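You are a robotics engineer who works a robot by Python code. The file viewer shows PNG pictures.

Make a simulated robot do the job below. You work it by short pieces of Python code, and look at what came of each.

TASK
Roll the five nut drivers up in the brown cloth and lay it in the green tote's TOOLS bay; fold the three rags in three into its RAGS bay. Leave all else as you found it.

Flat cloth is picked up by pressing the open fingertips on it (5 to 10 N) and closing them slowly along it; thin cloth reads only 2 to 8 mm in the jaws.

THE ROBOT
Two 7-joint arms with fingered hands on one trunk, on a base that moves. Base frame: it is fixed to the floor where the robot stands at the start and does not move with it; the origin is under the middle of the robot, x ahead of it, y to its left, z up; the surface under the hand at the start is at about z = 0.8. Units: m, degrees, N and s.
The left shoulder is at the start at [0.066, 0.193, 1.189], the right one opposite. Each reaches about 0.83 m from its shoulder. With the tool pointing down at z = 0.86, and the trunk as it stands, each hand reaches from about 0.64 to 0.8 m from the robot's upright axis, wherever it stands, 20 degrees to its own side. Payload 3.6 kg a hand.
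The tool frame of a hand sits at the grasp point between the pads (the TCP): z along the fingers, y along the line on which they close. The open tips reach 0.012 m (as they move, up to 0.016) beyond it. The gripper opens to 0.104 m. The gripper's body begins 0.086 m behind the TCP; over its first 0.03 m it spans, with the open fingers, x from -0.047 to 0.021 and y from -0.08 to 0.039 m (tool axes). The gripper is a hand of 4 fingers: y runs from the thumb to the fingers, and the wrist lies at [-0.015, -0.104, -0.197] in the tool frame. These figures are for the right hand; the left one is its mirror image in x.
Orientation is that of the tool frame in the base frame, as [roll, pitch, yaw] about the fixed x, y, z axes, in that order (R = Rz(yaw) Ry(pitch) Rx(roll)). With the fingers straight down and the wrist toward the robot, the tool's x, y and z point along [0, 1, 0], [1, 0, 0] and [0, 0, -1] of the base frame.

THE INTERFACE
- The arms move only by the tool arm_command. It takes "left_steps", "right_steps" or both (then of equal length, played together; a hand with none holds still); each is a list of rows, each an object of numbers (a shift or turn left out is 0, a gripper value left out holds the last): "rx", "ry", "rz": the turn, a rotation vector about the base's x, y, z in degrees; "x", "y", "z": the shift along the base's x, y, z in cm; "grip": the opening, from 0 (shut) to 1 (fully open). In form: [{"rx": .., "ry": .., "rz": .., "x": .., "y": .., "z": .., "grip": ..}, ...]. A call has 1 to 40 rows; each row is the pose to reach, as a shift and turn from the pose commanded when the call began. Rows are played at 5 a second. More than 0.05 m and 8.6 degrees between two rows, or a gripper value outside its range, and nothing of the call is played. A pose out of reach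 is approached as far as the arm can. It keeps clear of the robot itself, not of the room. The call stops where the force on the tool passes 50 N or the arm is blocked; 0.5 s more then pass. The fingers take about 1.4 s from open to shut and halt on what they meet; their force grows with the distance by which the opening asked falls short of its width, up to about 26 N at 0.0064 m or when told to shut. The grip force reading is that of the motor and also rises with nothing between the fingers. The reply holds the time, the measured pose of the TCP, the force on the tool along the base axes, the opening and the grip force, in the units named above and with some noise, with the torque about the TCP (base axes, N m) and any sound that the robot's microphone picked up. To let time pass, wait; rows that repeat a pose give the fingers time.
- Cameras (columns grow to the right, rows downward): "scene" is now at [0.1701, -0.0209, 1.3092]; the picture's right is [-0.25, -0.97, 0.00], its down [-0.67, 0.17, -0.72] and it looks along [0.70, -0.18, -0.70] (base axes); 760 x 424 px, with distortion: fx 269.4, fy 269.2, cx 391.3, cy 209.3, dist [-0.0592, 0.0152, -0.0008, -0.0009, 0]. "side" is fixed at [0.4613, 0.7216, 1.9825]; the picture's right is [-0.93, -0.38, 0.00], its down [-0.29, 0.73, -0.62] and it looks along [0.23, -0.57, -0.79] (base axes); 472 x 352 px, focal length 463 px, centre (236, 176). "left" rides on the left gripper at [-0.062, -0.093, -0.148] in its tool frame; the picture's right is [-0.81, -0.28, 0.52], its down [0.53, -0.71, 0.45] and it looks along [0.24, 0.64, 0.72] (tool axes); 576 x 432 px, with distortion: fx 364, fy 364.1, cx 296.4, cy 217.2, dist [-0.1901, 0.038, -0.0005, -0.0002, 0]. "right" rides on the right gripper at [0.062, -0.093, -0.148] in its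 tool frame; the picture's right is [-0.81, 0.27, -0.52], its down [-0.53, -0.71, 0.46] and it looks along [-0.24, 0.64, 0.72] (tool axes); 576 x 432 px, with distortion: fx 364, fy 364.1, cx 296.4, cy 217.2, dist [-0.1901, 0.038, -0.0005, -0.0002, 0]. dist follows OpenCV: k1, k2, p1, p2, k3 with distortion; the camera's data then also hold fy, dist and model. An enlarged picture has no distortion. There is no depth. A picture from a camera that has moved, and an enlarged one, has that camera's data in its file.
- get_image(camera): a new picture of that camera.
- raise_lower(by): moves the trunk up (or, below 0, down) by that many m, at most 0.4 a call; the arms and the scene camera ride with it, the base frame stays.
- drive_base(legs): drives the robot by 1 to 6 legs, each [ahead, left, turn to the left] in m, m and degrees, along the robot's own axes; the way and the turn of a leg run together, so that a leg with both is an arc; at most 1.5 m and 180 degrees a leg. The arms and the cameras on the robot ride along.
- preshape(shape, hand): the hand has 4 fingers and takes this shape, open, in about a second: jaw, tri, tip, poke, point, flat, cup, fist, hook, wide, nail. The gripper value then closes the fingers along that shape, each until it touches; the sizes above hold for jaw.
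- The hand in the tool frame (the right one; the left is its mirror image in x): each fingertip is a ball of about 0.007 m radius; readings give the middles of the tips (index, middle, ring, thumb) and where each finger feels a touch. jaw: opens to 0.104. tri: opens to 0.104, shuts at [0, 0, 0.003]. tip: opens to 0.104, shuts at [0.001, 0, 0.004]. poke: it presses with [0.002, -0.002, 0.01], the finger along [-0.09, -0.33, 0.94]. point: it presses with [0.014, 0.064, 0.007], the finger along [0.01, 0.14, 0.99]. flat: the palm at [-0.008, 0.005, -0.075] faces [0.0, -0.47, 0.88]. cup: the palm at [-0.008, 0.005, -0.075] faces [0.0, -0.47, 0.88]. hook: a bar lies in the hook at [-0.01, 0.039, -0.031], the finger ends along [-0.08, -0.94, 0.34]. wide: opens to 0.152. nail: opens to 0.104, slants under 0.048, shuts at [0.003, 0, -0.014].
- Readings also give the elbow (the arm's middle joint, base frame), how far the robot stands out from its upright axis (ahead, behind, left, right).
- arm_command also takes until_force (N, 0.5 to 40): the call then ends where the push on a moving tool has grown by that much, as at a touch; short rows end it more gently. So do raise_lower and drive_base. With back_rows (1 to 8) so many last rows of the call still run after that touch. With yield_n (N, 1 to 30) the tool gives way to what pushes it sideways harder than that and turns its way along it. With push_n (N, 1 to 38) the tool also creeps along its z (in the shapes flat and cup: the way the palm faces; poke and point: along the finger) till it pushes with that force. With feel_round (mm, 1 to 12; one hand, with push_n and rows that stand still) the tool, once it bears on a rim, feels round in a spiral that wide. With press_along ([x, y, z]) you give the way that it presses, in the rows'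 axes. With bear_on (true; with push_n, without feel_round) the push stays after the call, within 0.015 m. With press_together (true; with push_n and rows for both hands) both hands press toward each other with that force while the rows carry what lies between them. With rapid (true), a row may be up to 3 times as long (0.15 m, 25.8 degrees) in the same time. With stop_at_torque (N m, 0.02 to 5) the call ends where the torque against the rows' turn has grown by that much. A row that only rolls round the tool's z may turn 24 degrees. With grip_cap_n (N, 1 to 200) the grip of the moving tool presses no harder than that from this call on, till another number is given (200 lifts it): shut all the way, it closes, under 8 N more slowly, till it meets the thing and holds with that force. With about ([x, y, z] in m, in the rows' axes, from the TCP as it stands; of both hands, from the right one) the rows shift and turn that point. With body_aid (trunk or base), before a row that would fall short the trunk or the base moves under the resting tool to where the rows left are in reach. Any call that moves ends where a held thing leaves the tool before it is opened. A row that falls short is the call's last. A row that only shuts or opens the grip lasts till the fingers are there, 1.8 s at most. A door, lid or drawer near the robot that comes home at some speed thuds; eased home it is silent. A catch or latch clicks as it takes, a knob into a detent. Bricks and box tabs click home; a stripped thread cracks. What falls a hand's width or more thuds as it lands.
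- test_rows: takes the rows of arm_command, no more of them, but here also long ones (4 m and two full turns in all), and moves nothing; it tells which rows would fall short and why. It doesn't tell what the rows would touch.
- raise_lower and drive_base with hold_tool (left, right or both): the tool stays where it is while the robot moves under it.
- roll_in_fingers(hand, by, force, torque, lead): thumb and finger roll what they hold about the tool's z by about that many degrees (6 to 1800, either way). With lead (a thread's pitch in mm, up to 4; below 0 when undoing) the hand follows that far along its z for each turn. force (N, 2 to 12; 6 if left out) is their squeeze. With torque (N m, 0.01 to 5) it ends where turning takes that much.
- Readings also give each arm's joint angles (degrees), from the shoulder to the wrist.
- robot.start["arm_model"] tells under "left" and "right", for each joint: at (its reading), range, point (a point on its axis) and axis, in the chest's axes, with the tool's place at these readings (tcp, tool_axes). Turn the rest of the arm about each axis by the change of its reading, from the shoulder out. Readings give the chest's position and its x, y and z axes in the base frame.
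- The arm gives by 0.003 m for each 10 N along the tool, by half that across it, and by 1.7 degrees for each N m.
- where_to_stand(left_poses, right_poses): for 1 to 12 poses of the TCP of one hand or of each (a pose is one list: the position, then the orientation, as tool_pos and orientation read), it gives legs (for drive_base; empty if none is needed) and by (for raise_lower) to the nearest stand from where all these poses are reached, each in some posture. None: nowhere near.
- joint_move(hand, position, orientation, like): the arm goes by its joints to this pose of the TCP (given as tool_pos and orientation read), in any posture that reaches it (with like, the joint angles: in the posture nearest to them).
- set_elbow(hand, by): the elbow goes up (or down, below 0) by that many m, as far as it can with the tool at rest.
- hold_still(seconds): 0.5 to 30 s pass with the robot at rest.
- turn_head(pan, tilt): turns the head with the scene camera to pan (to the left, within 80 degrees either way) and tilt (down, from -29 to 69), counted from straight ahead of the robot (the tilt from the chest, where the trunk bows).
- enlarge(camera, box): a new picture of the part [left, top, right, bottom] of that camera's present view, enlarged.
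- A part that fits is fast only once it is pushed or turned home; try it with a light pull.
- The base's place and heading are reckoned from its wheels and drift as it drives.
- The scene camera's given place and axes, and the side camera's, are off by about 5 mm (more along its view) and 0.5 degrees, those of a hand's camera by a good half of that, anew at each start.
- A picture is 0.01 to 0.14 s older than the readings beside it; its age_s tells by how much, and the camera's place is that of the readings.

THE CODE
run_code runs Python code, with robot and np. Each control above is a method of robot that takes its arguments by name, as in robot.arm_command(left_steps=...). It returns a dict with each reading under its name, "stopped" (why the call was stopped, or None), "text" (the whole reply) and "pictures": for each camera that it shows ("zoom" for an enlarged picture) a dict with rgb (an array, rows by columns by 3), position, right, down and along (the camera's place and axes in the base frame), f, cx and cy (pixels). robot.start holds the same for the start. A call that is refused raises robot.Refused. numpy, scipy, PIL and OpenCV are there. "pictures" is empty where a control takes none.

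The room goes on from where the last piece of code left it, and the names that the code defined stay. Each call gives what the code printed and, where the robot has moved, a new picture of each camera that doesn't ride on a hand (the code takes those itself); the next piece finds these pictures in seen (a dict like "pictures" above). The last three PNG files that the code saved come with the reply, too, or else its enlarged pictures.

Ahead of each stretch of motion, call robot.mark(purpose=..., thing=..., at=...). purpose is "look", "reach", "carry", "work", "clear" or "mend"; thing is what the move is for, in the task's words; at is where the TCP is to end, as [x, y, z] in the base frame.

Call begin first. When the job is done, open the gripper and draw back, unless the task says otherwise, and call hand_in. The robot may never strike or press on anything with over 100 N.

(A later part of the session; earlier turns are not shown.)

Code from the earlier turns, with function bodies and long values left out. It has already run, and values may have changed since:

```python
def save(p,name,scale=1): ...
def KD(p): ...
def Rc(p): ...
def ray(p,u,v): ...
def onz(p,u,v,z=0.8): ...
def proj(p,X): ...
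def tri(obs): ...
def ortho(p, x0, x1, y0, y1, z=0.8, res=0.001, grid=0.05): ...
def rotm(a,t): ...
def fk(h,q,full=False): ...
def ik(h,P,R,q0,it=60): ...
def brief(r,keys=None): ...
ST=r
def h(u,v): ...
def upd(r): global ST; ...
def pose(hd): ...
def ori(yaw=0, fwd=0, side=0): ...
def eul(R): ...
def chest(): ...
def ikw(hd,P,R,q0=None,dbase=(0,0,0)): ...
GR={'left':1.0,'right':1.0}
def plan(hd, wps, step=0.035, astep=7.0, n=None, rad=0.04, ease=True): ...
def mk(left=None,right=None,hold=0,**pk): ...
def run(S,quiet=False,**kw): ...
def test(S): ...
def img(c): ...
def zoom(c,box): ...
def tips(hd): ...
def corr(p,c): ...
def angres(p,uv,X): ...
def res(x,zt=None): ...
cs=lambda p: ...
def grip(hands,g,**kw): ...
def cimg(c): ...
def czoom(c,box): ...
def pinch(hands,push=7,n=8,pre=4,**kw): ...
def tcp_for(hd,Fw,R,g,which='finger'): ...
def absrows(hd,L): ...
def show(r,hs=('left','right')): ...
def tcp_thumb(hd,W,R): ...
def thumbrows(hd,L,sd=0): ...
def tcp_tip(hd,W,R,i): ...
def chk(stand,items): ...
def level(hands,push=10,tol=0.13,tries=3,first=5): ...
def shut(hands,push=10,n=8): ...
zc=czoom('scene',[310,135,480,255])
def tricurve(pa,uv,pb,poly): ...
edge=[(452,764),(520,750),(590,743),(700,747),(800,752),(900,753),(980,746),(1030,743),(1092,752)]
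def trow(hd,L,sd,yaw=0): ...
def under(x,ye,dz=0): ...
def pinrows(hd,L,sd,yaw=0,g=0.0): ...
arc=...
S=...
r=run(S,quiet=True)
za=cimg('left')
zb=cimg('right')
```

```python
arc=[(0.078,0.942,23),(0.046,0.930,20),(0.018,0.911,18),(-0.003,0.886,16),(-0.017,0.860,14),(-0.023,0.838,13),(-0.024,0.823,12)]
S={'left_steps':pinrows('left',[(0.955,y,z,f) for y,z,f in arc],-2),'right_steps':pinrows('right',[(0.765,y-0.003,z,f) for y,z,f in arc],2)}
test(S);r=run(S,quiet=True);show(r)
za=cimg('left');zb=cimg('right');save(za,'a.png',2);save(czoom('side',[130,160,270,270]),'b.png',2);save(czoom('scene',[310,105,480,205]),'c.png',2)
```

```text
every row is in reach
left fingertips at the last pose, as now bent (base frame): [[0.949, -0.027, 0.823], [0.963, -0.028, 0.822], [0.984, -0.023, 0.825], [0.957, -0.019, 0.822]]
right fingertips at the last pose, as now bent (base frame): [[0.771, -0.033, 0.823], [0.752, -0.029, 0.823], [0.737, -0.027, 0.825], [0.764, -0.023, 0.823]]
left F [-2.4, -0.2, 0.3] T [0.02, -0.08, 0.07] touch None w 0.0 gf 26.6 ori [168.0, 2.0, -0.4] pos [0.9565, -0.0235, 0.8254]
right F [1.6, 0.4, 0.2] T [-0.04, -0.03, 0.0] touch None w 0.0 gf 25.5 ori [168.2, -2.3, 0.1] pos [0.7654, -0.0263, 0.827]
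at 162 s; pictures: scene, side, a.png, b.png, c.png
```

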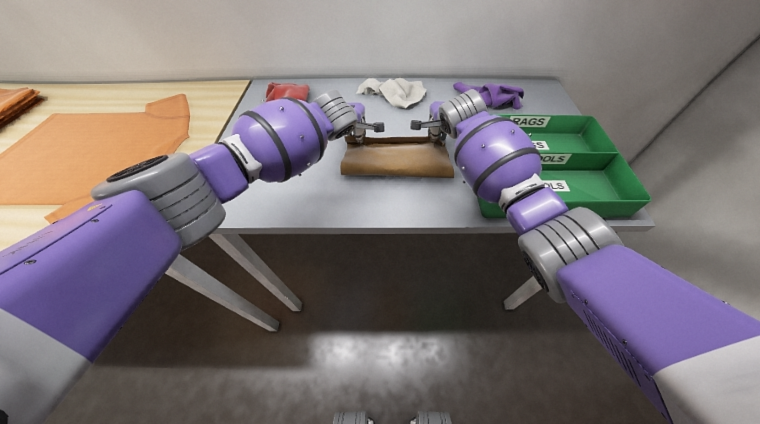

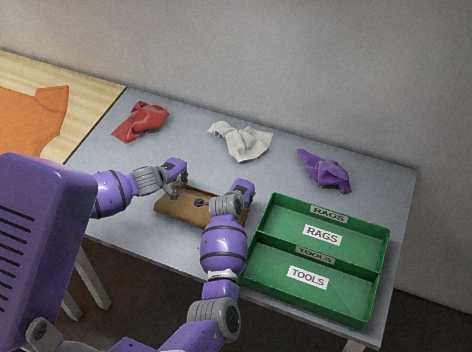

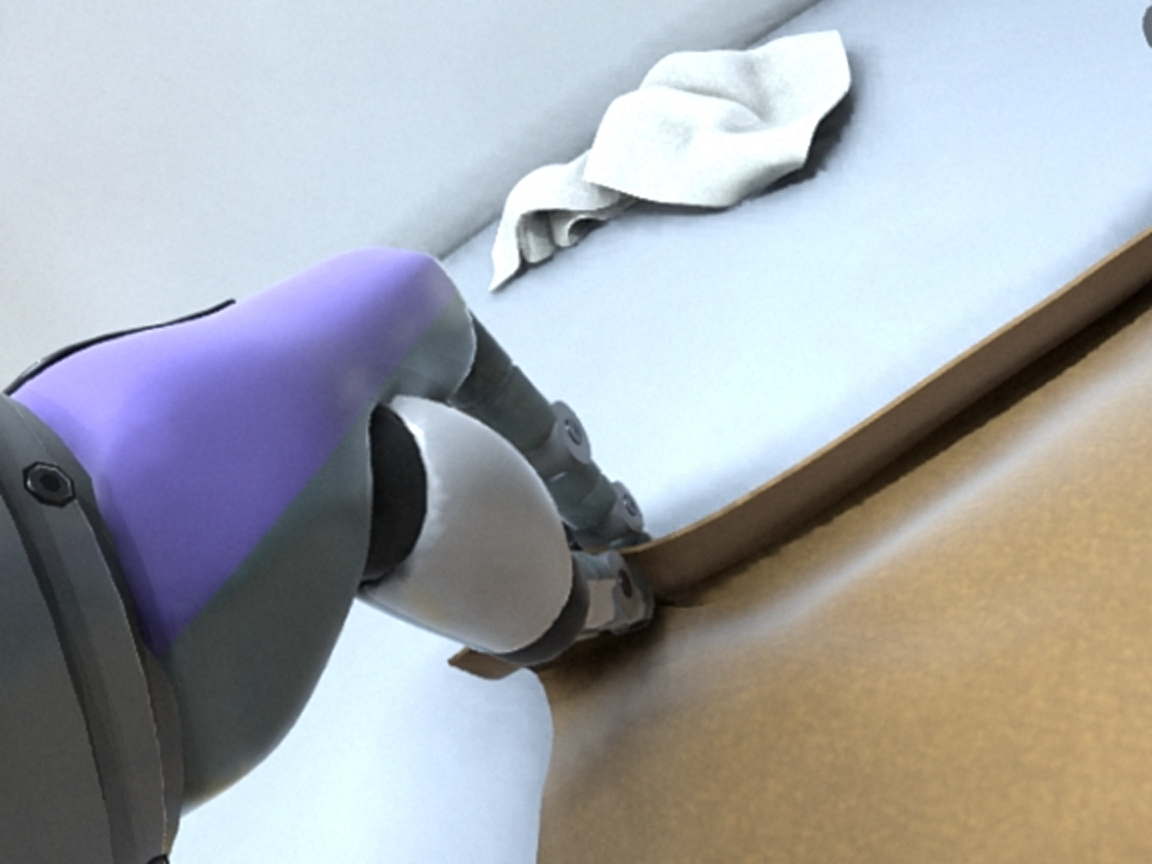

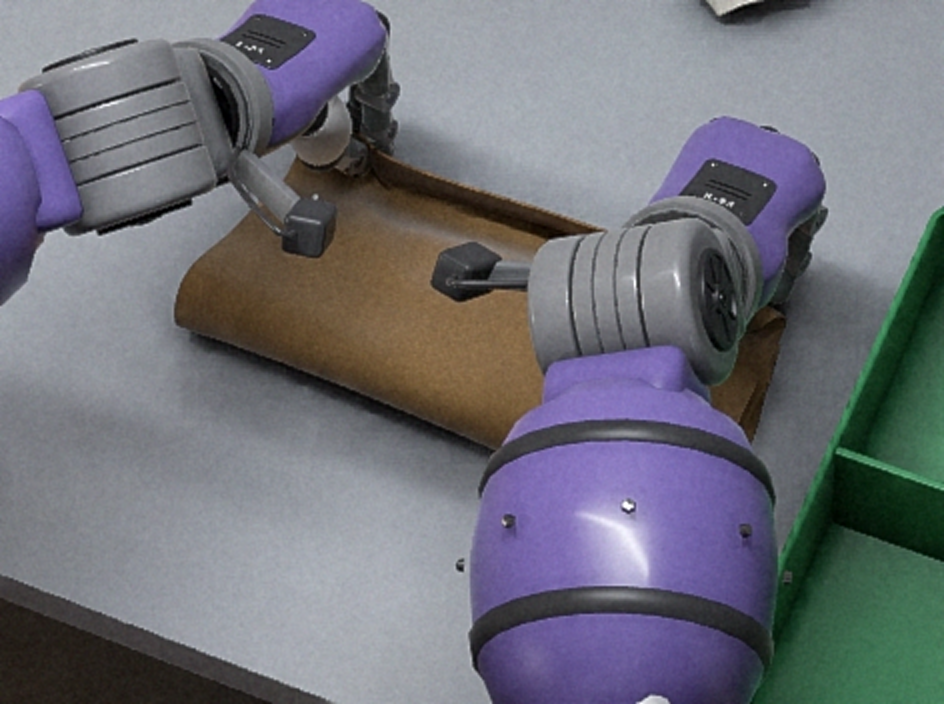

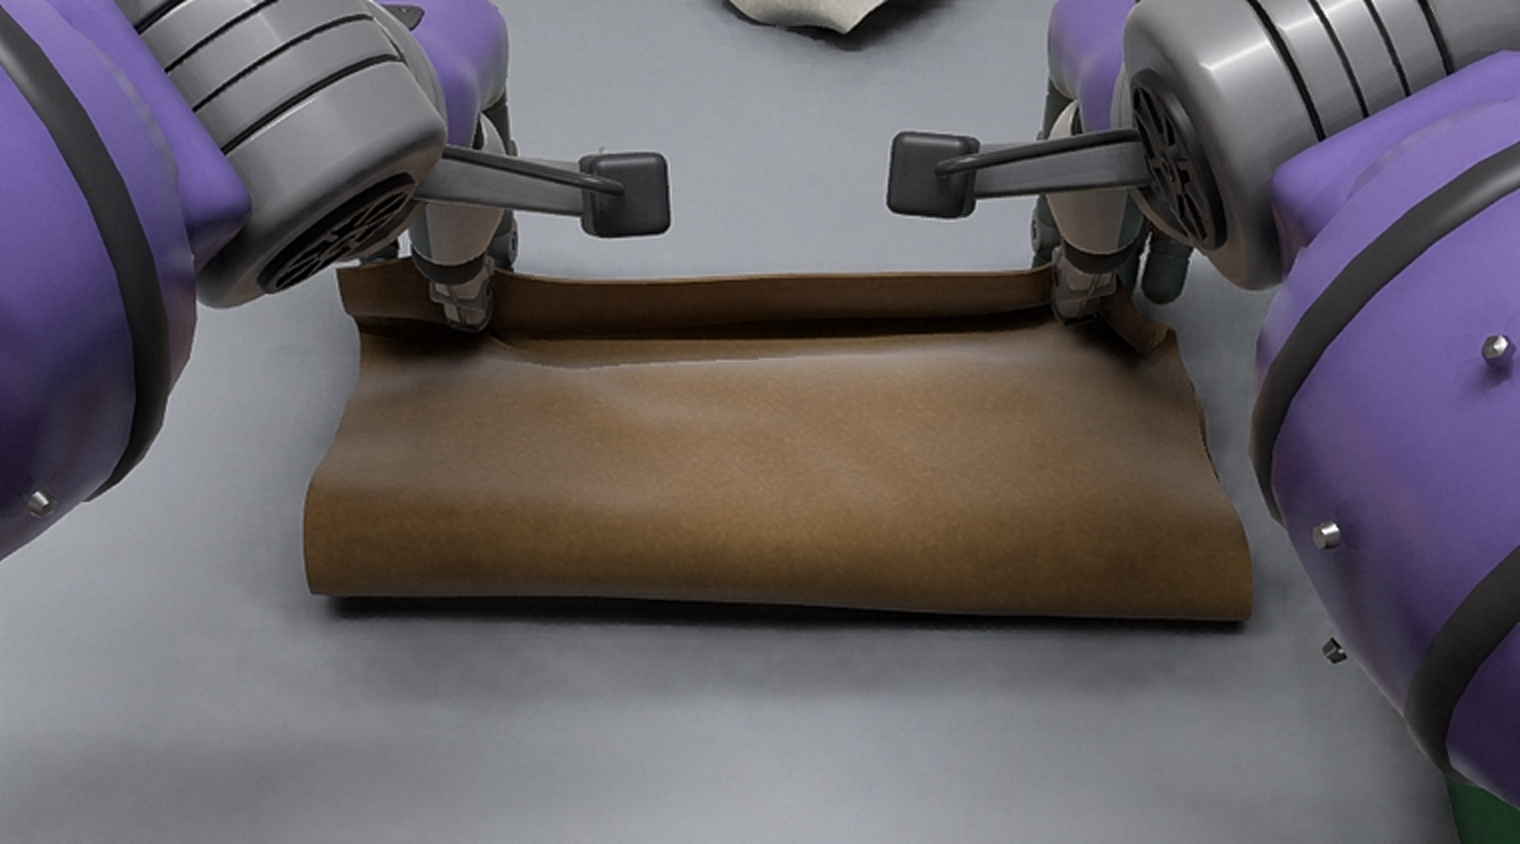

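```python
zc=czoom('scene',[310,105,480,205])
print('near',[onz(zc,*h(*uv),0.808) for uv in ((315,593),(560,596),(780,602),(1000,614),(1245,620))],'far top',[onz(zc,*h(*uv),0.824) for uv in ((580,366),(780,358),(1000,340))])
robot.mark(purpose='clear',thing='end of the brown cloth',at=[0.79,0.02,0.87])
def rel(x,dy): return [(x,-0.016+dy,0.823,12,0.0),(x,-0.016+dy,0.823,12,0.15),(x,-0.017+dy,0.823,12,0.3),(x,-0.024+dy,0.821,13,0.36),(x,-0.034+dy,0.819,14,0.36),(x,-0.044+dy,0.821,15,0.36),(x,-0.048+dy,0.835,15,0.4),(x,-0.04+dy,0.853,14,0.5)]
S={'left_steps':trow('left',rel(0.956,0),-2),'right_steps':trow('right',rel(0.765,-0.003),2)}
test(S)
```

```text
near [array([0.9929, 0.0924, 0.808 ]), array([0.9212, 0.0928, 0.808 ]), array([0.857 , 0.0945, 0.808 ]), array([0.7933, 0.0985, 0.808 ]), array([0.7227, 0.1001, 0.808 ])] far top [array([0.9186, 0.0128, 0.824 ]), array([0.8573, 0.0087, 0.824 ]), array([ 0.7893, -0.0001,  0.824 ])]
every row is in reach
left fingertips at the last pose, as now bent (base frame): [[0.948, -0.075, 0.862], [0.962, -0.076, 0.861], [0.983, -0.071, 0.864], [0.956, -0.067, 0.861]]
right fingertips at the last pose, as now bent (base frame): [[0.77, -0.081, 0.86], [0.751, -0.077, 0.86], [0.736, -0.075, 0.863], [0.763, -0.071, 0.859]]
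at 162 s; pictures: scene, side, 257_zoom.png
```

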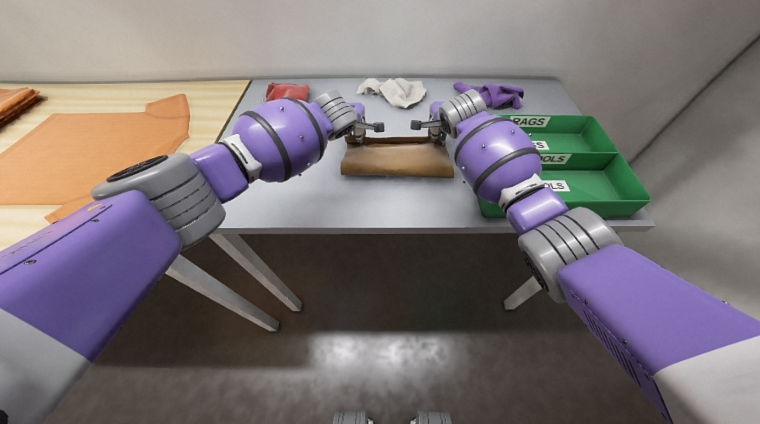

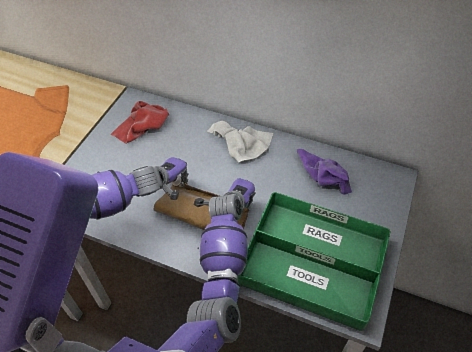

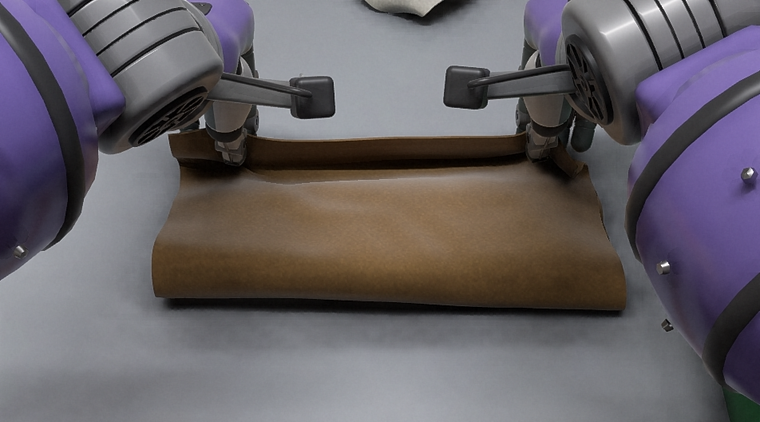

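```python
def rel(x,dy,dx): return [(x,-0.017+dy,0.823,12,0.0),(x,-0.017+dy,0.823,12,0.15),(x,-0.018+dy,0.824,12,0.3),(x,-0.026+dy,0.826,13,0.36),(x,-0.036+dy,0.829,14,0.36),(x,-0.039+dy,0.842,14,0.4),(x,-0.028+dy,0.858,12,0.5),(x+dx*0.3,0.0,0.868,8,0.65),(x+dx*0.6,0.035,0.872,5,0.8),(x+dx*0.9,0.07,0.872,2,0.95),(x+dx,0.095,0.872,0,1.0)]
S={'left_steps':trow('left',rel(0.956,0,0.0),-2),'right_steps':trow('right',rel(0.765,-0.003,0.0),2)}
r=run(S,quiet=True);show(r)
za=cimg('left');zb=cimg('right');save(np.hstack([za['rgb'],zb['rgb']]),'a.png',1.3);save(czoom('side',[130,160,270,270]),'b.png',2);zc=czoom('scene',[310,105,480,205]);save(zc,'c.png',2)
```

```text
left F [-0.3, 0.0, 0.0] T [0.0, -0.04, 0.03] touch None w 0.0972 gf 0.1 ori [179.8, 2.1, 0.1] pos [0.9555, 0.0358, 0.8753]
right F [0.0, 0.3, 0.3] T [-0.02, 0.01, 0.0] touch None w 0.0962 gf 0.1 ori [179.7, -1.9, 0.1] pos [0.7643, 0.0364, 0.8748]
at 167 s; pictures: scene, side, a.png, b.png, c.png
```

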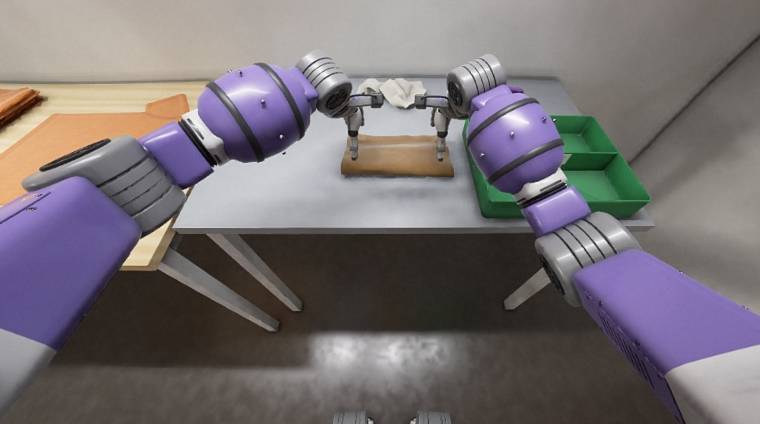

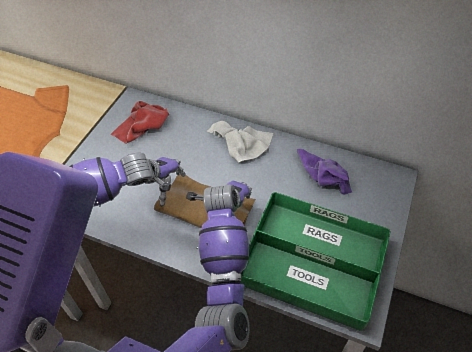

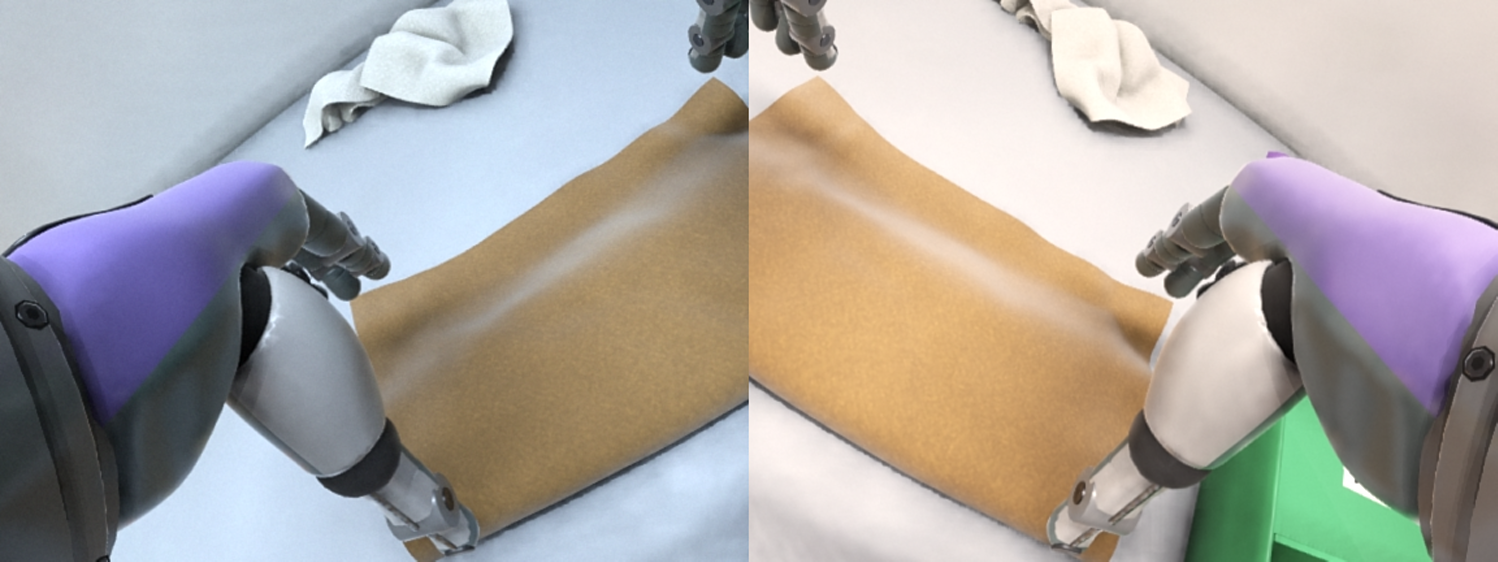

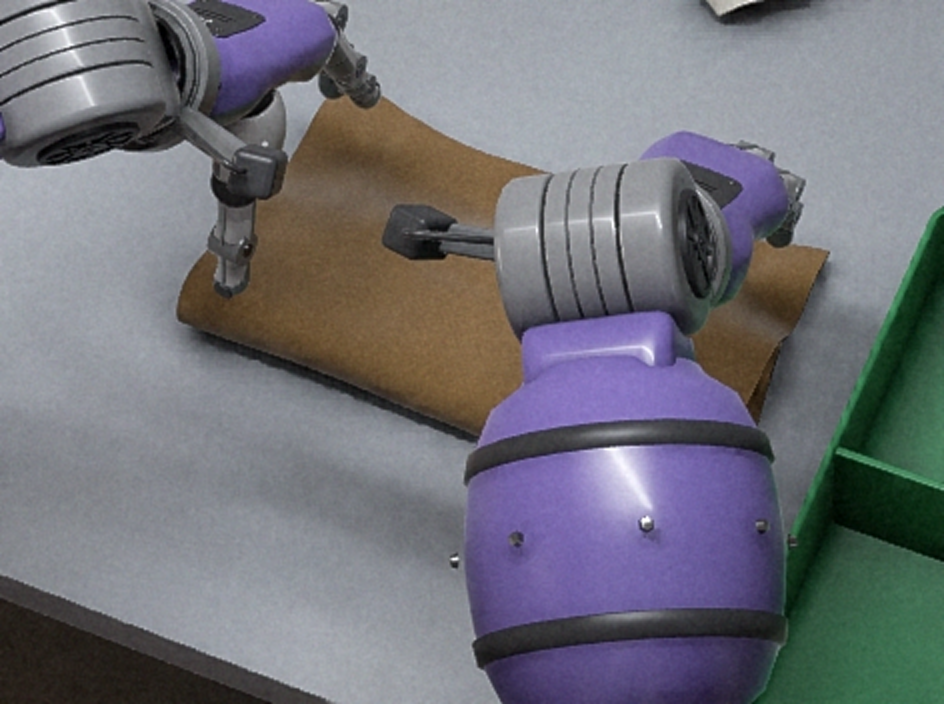

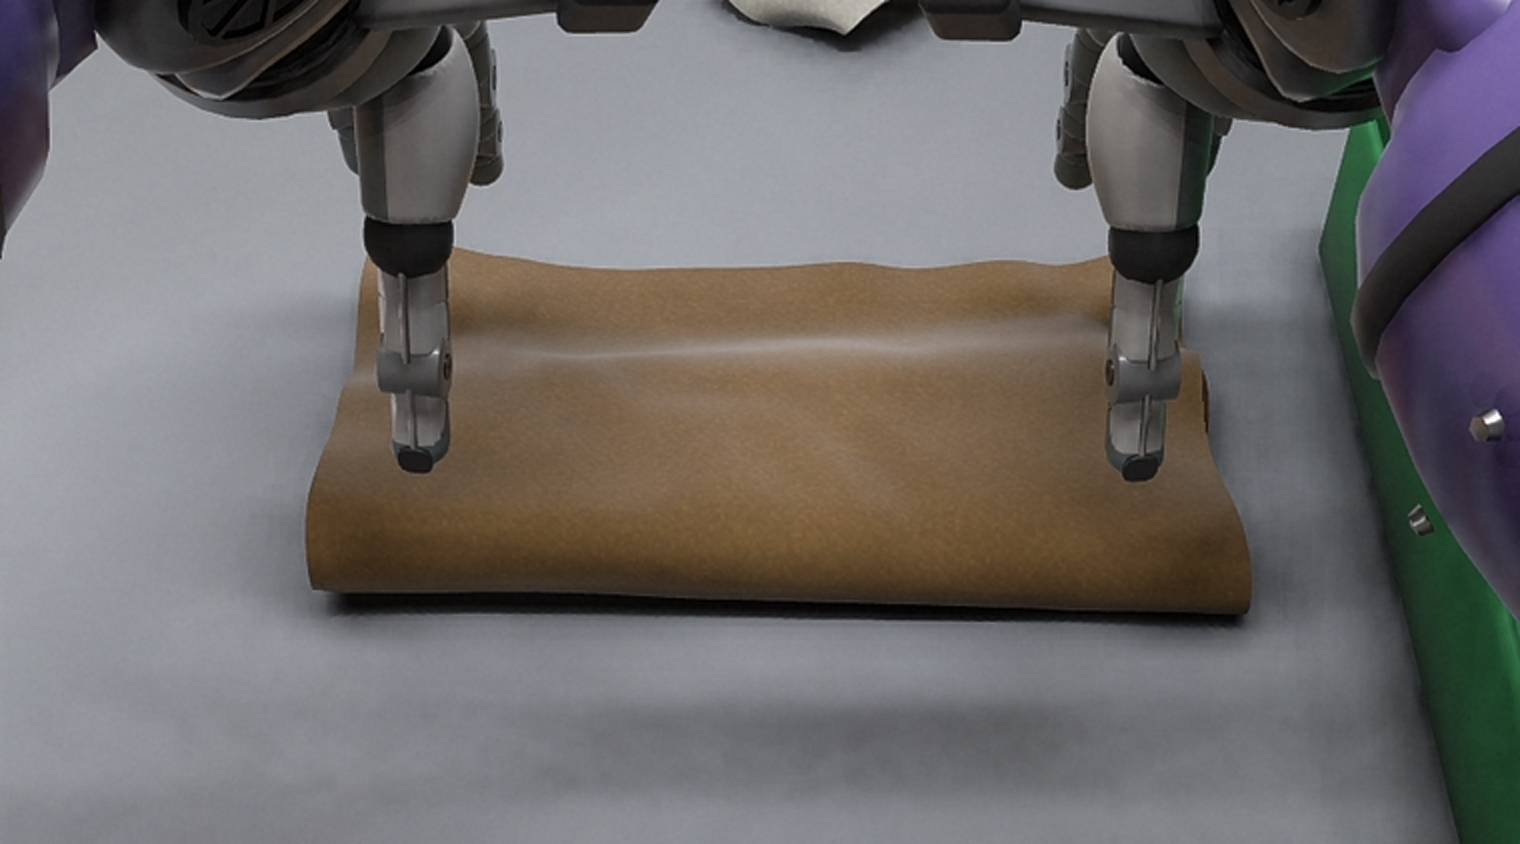

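```python
print('near',[onz(zc,*h(*uv),0.81) for uv in ((560,592),(1000,605))],'far top',[onz(zc,*h(*uv),0.824) for uv in ((600,358),(1000,335))],'tail',[onz(zc,*h(*uv),0.802) for uv in ((600,268),(1000,261))])
robot.mark(purpose='reach',thing='roll of brown cloth with the nut drivers',at=[0.80,0.045,0.818])
r=upd(robot.preshape(shape='wide',hand='left'));r=upd(robot.preshape(shape='wide',hand='right'));GR['left']=GR['right']=1.0
print(r['left_fingertips'],r['right_fingertips'],r['left_gripper_width'])
RL=ori(0,2,-15);RR=ori(0,2,15)
S=mk(left=[([0.918,0.048,0.862],RL,0.82),([0.916,0.048,0.8185],)],right=[([0.798,0.045,0.862],RR,0.88),([0.800,0.045,0.8185],)],step=0.02,rad=0.015)
test(S);r=run(S,quiet=True);show(r);print(tips('left'),tips('right'))
za=cimg('left');zb=cimg('right');save(za,'a.png',2);save(zb,'b.png',2);zc=czoom('scene',[310,105,480,205]);save(zc,'c.png',2)
```

```text
near [array([0.9211, 0.0928, 0.81  ]), array([0.7933, 0.0965, 0.81  ])] far top [array([0.9127, 0.0087, 0.824 ]), array([ 0.7891, -0.0029,  0.824 ])] tail [array([ 0.917 , -0.0597,  0.802 ]), array([ 0.7835, -0.0645,  0.802 ])]
[[-0.0061, 0.0819, -0.0144], [0.0107, 0.0841, -0.0138], [0.0275, 0.0836, -0.0166], [0.0002, -0.0846, -0.015]] [[0.0057, 0.0819, -0.0141], [-0.0113, 0.0828, -0.0115], [-0.0281, 0.0814, -0.0152], [-0.0007, -0.0821, -0.0139]] 0.1519
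every row is in reach
left fingertips at the last pose, as now bent (base frame): [[0.914, -0.033, 0.838], [0.93, -0.035, 0.832], [0.947, -0.034, 0.831], [0.92, 0.133, 0.831]]
right fingertips at the last pose, as now bent (base frame): [[0.802, -0.037, 0.836], [0.786, -0.038, 0.83], [0.769, -0.037, 0.828], [0.796, 0.128, 0.829]]
left F [0.0, 0.7, 0.1] T [-0.08, -0.01, 0.04] touch None w 0.1262 gf 11.7 ori [178.3, 14.7, -0.6] pos [0.9161, 0.0488, 0.819]
right F [-0.2, 0.4, 0.0] T [-0.05, -0.02, 0.03] touch None w 0.1368 gf 18.8 ori [178.1, -14.9, 0.4] pos [0.7993, 0.0446, 0.8177]
[[ 0.911  -0.016   0.8242]
 [ 0.9261 -0.0187  0.8208]
 [ 0.9438 -0.0213  0.8197]
 [ 0.9171  0.1128  0.8195]] [[ 0.8045 -0.0255  0.8259]
 [ 0.7878 -0.0278  0.822 ]
 [ 0.7696 -0.0289  0.8215]
 [ 0.7978  0.1153  0.8202]]
at 171 s; pictures: scene, side, a.png, b.png, c.png
```

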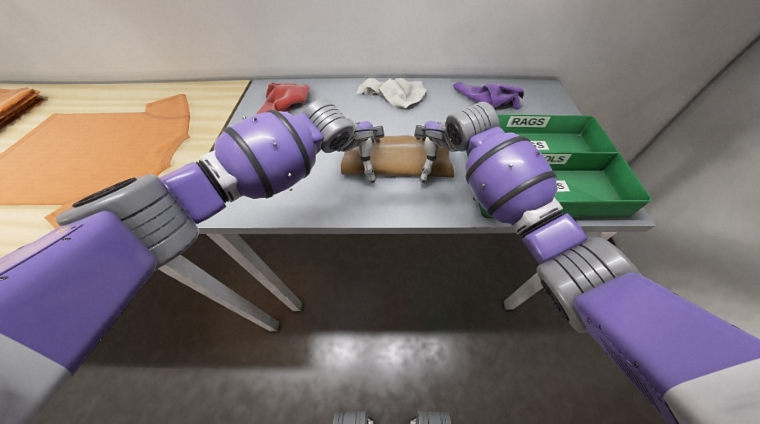

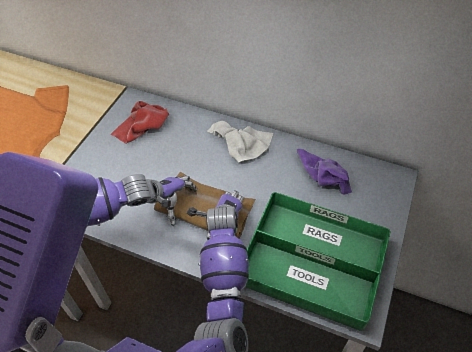

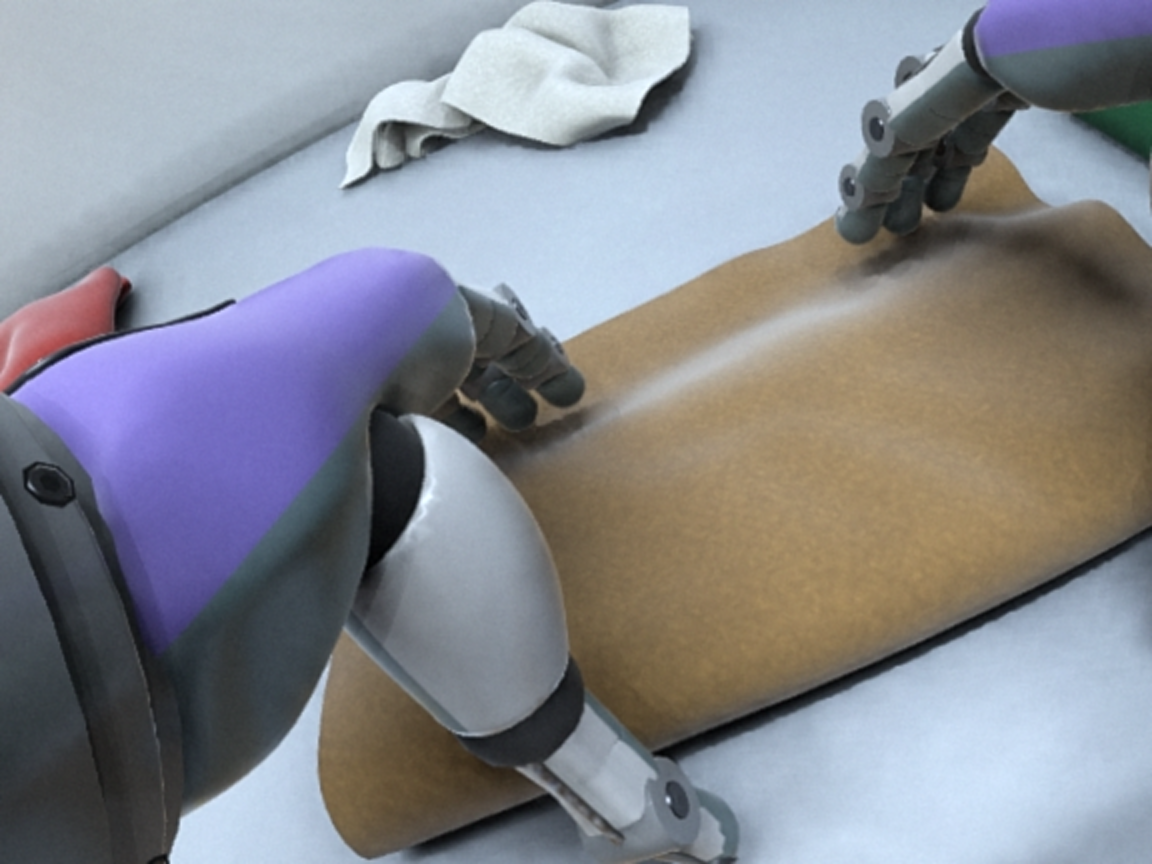

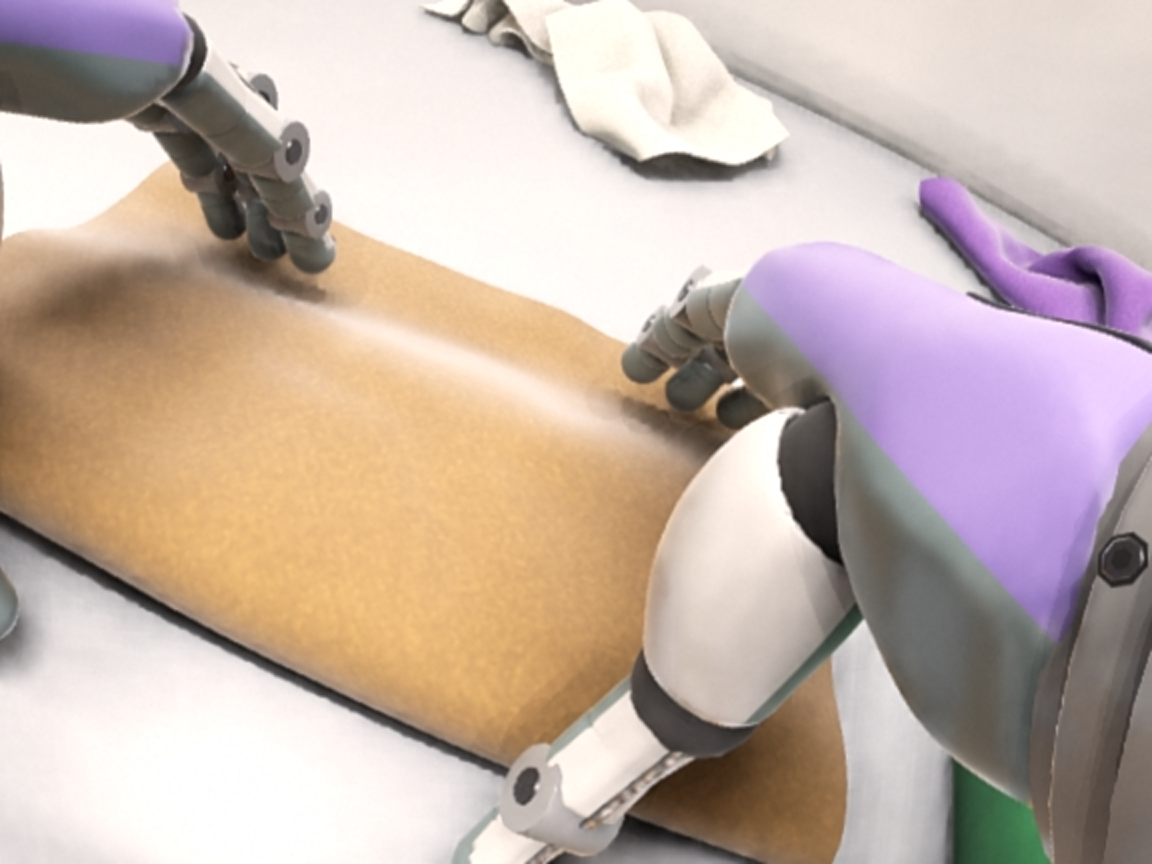

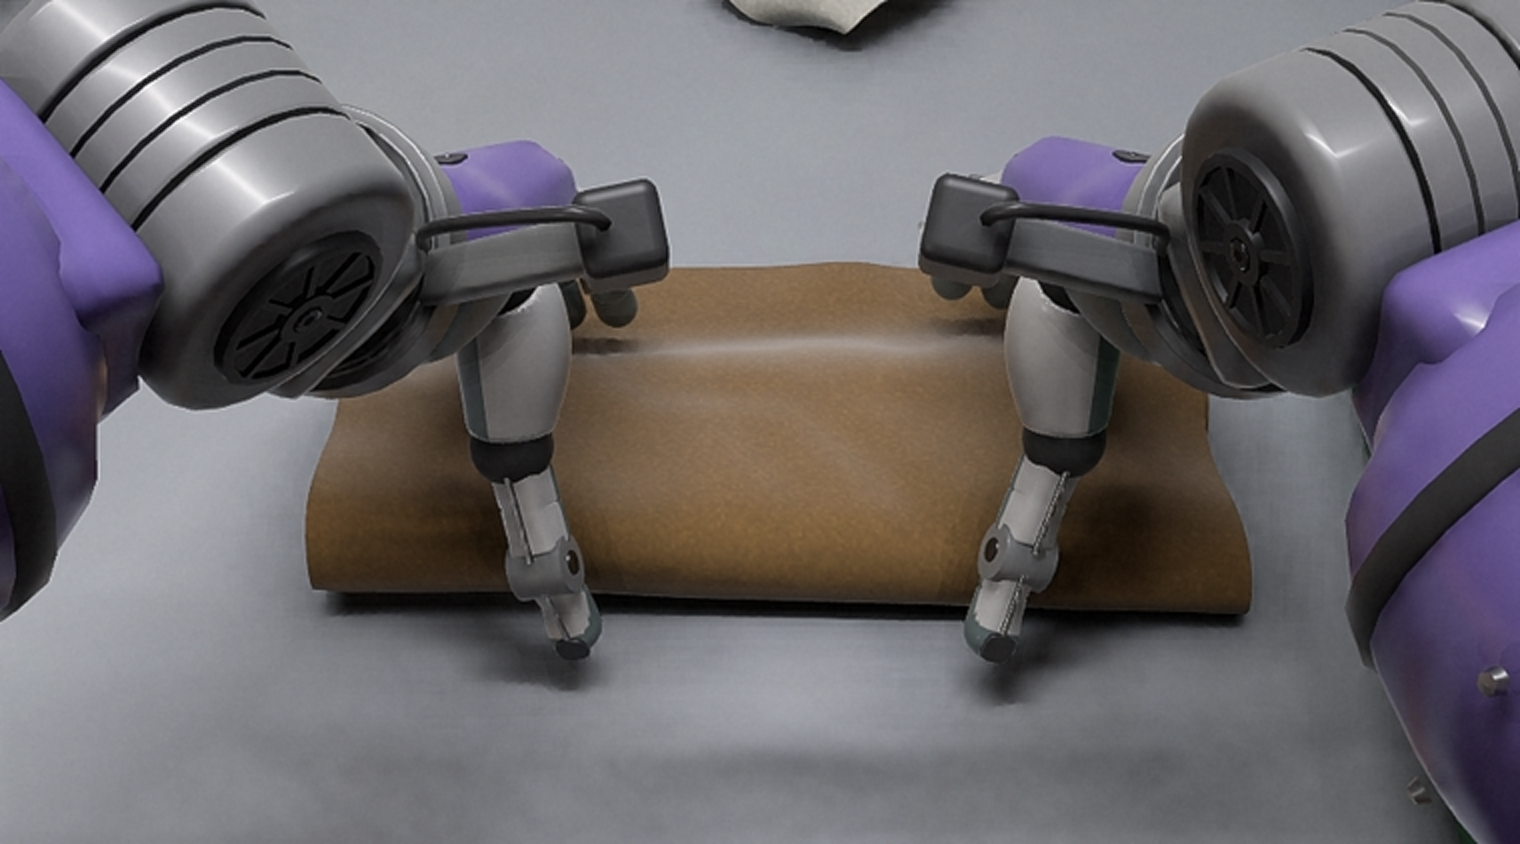

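```python
import inspect
ps=cimg('scene'); pl=cimg('left'); pr=cimg('right')
save(ps,'s.png',2); save(pl,'l.png',2); save(pr,'r.png',2)
print(GR); print(ST.keys())
```

```text
{'left': 0.8199999999999997, 'right': 0.8799999999999998}
dict_keys(['stopped', 'text', 'time_s', 'left_tool_pos', 'left_orientation', 'left_wrist_force', 'left_torque', 'left_gripper_width', 'left_grip_force', 'left_shape', 'left_fingertips', 'left_joint angles', 'left_elbow', 'right_tool_pos', 'right_orientation', 'right_wrist_force', 'right_torque', 'right_gripper_width', 'right_grip_force', 'right_shape', 'right_fingertips', 'right_joint angles', 'right_elbow', 'trunk travel left (down, up)', 'robot x, y, heading', 'stands out', 'chest position', 'chest axes', 'head pan, tilt', 'pictures', "left joints allow a turn about the tool's z of", 'left_mean force', 'left_touch', 'right_mean force', "right joints allow a turn about the tool's z of", 'stopped in row 9 (right hand)', 'stopped in row 8 (left hand)', 'right_touch', 'stopped in row 6 (right hand)', 'stopped in row 5 (right hand)'])
at 171 s; pictures: s.png, l.png, r.png
```

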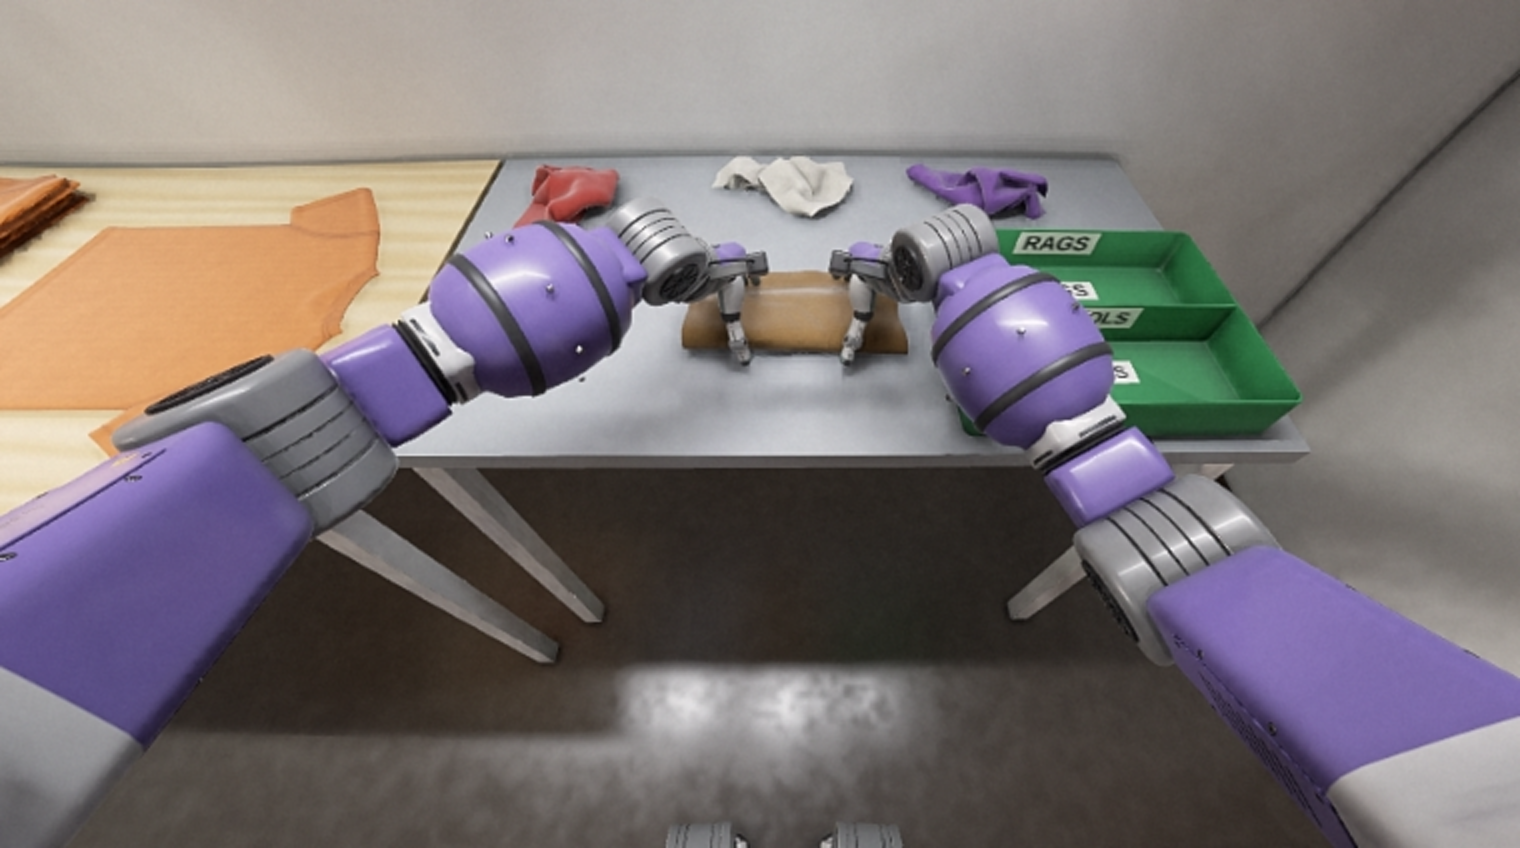

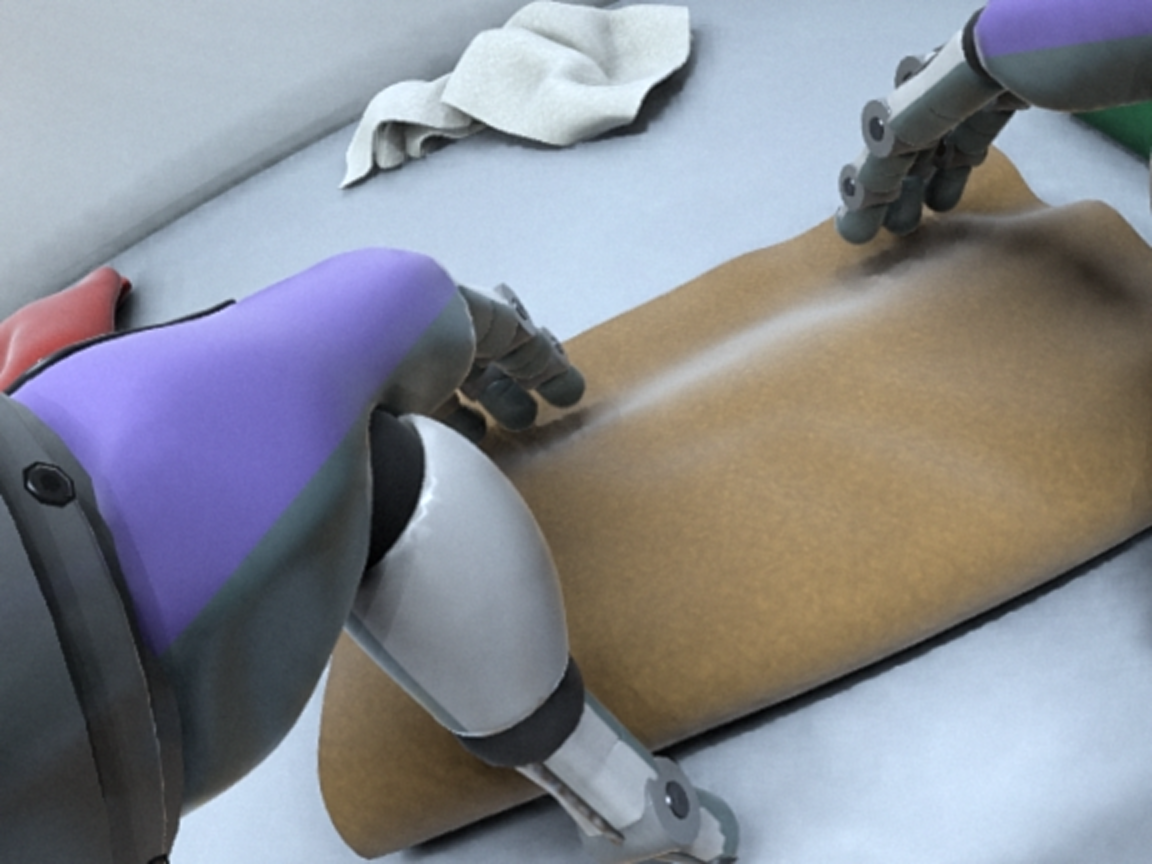

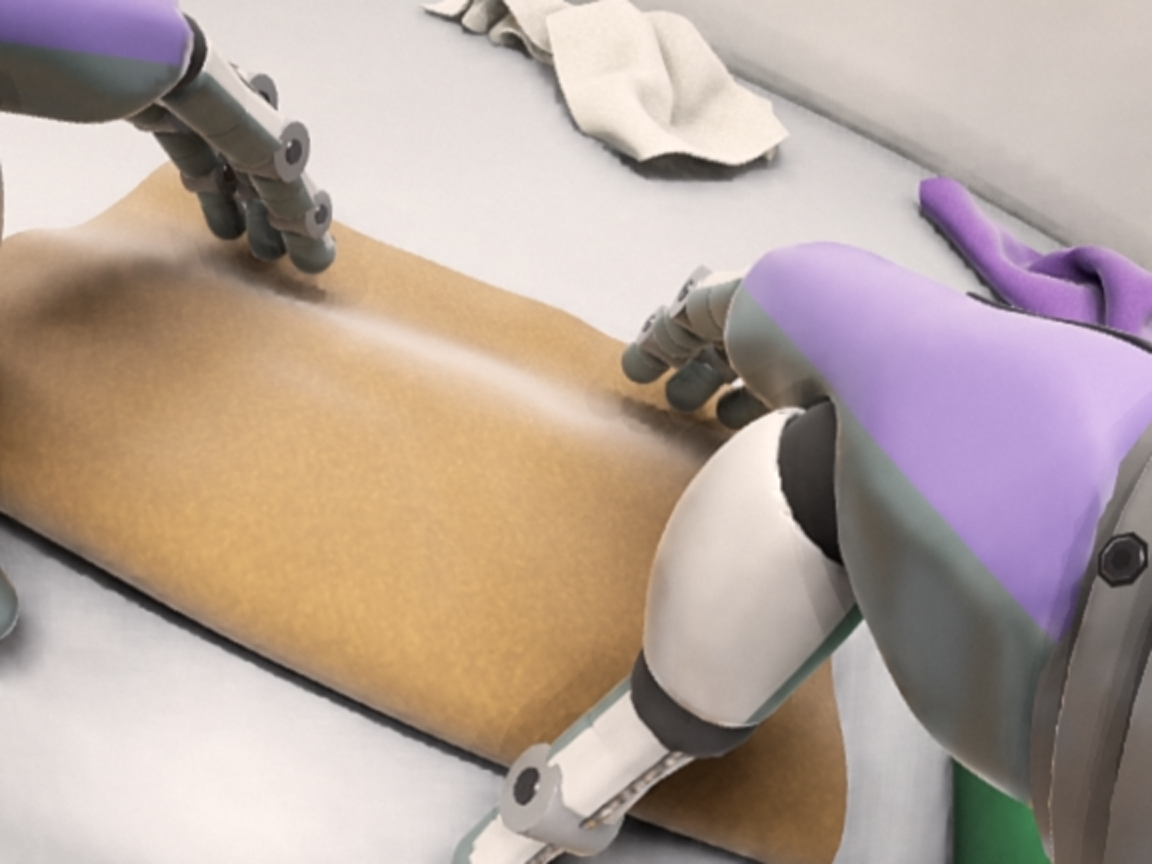

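```python
for hd in ('left','right'):
    print(hd, ST[hd+'_fingertips'], ST[hd+'_gripper_width']); print(np.round(tips(hd),4)); print(ST[hd+'_tool_pos'],ST[hd+'_orientation'],ST[hd+'_wrist_force'])
pz=cimg('side'); save(pz,'side.png',3)
save(czoom('scene',[440,90,680,230]),'z.png',1)
```

```text
left [[-0.0056, 0.0649, -0.002], [0.0099, 0.0675, -0.0025], [0.0273, 0.07, -0.0058], [0.0002, -0.064, -0.0025]] 0.1262
[[ 0.911  -0.016   0.8242]
 [ 0.9261 -0.0187  0.8208]
 [ 0.9438 -0.0213  0.8197]
 [ 0.9171  0.1128  0.8195]]
[0.9161, 0.0488, 0.819] [178.3, 14.7, -0.6] [0.0, 0.7, 0.1]
right [[0.0067, 0.0703, -0.0044], [-0.0105, 0.0725, -0.0048], [-0.0282, 0.0736, -0.009], [-0.0003, -0.0706, -0.005]] 0.1368
[[ 0.8045 -0.0255  0.8259]
 [ 0.7878 -0.0278  0.822 ]
 [ 0.7696 -0.0289  0.8215]
 [ 0.7978  0.1153  0.8202]]
[0.7993, 0.0446, 0.8177] [178.1, -14.9, 0.4] [-0.2, 0.4, 0.0]
at 171 s; pictures: side.png, z.png
```

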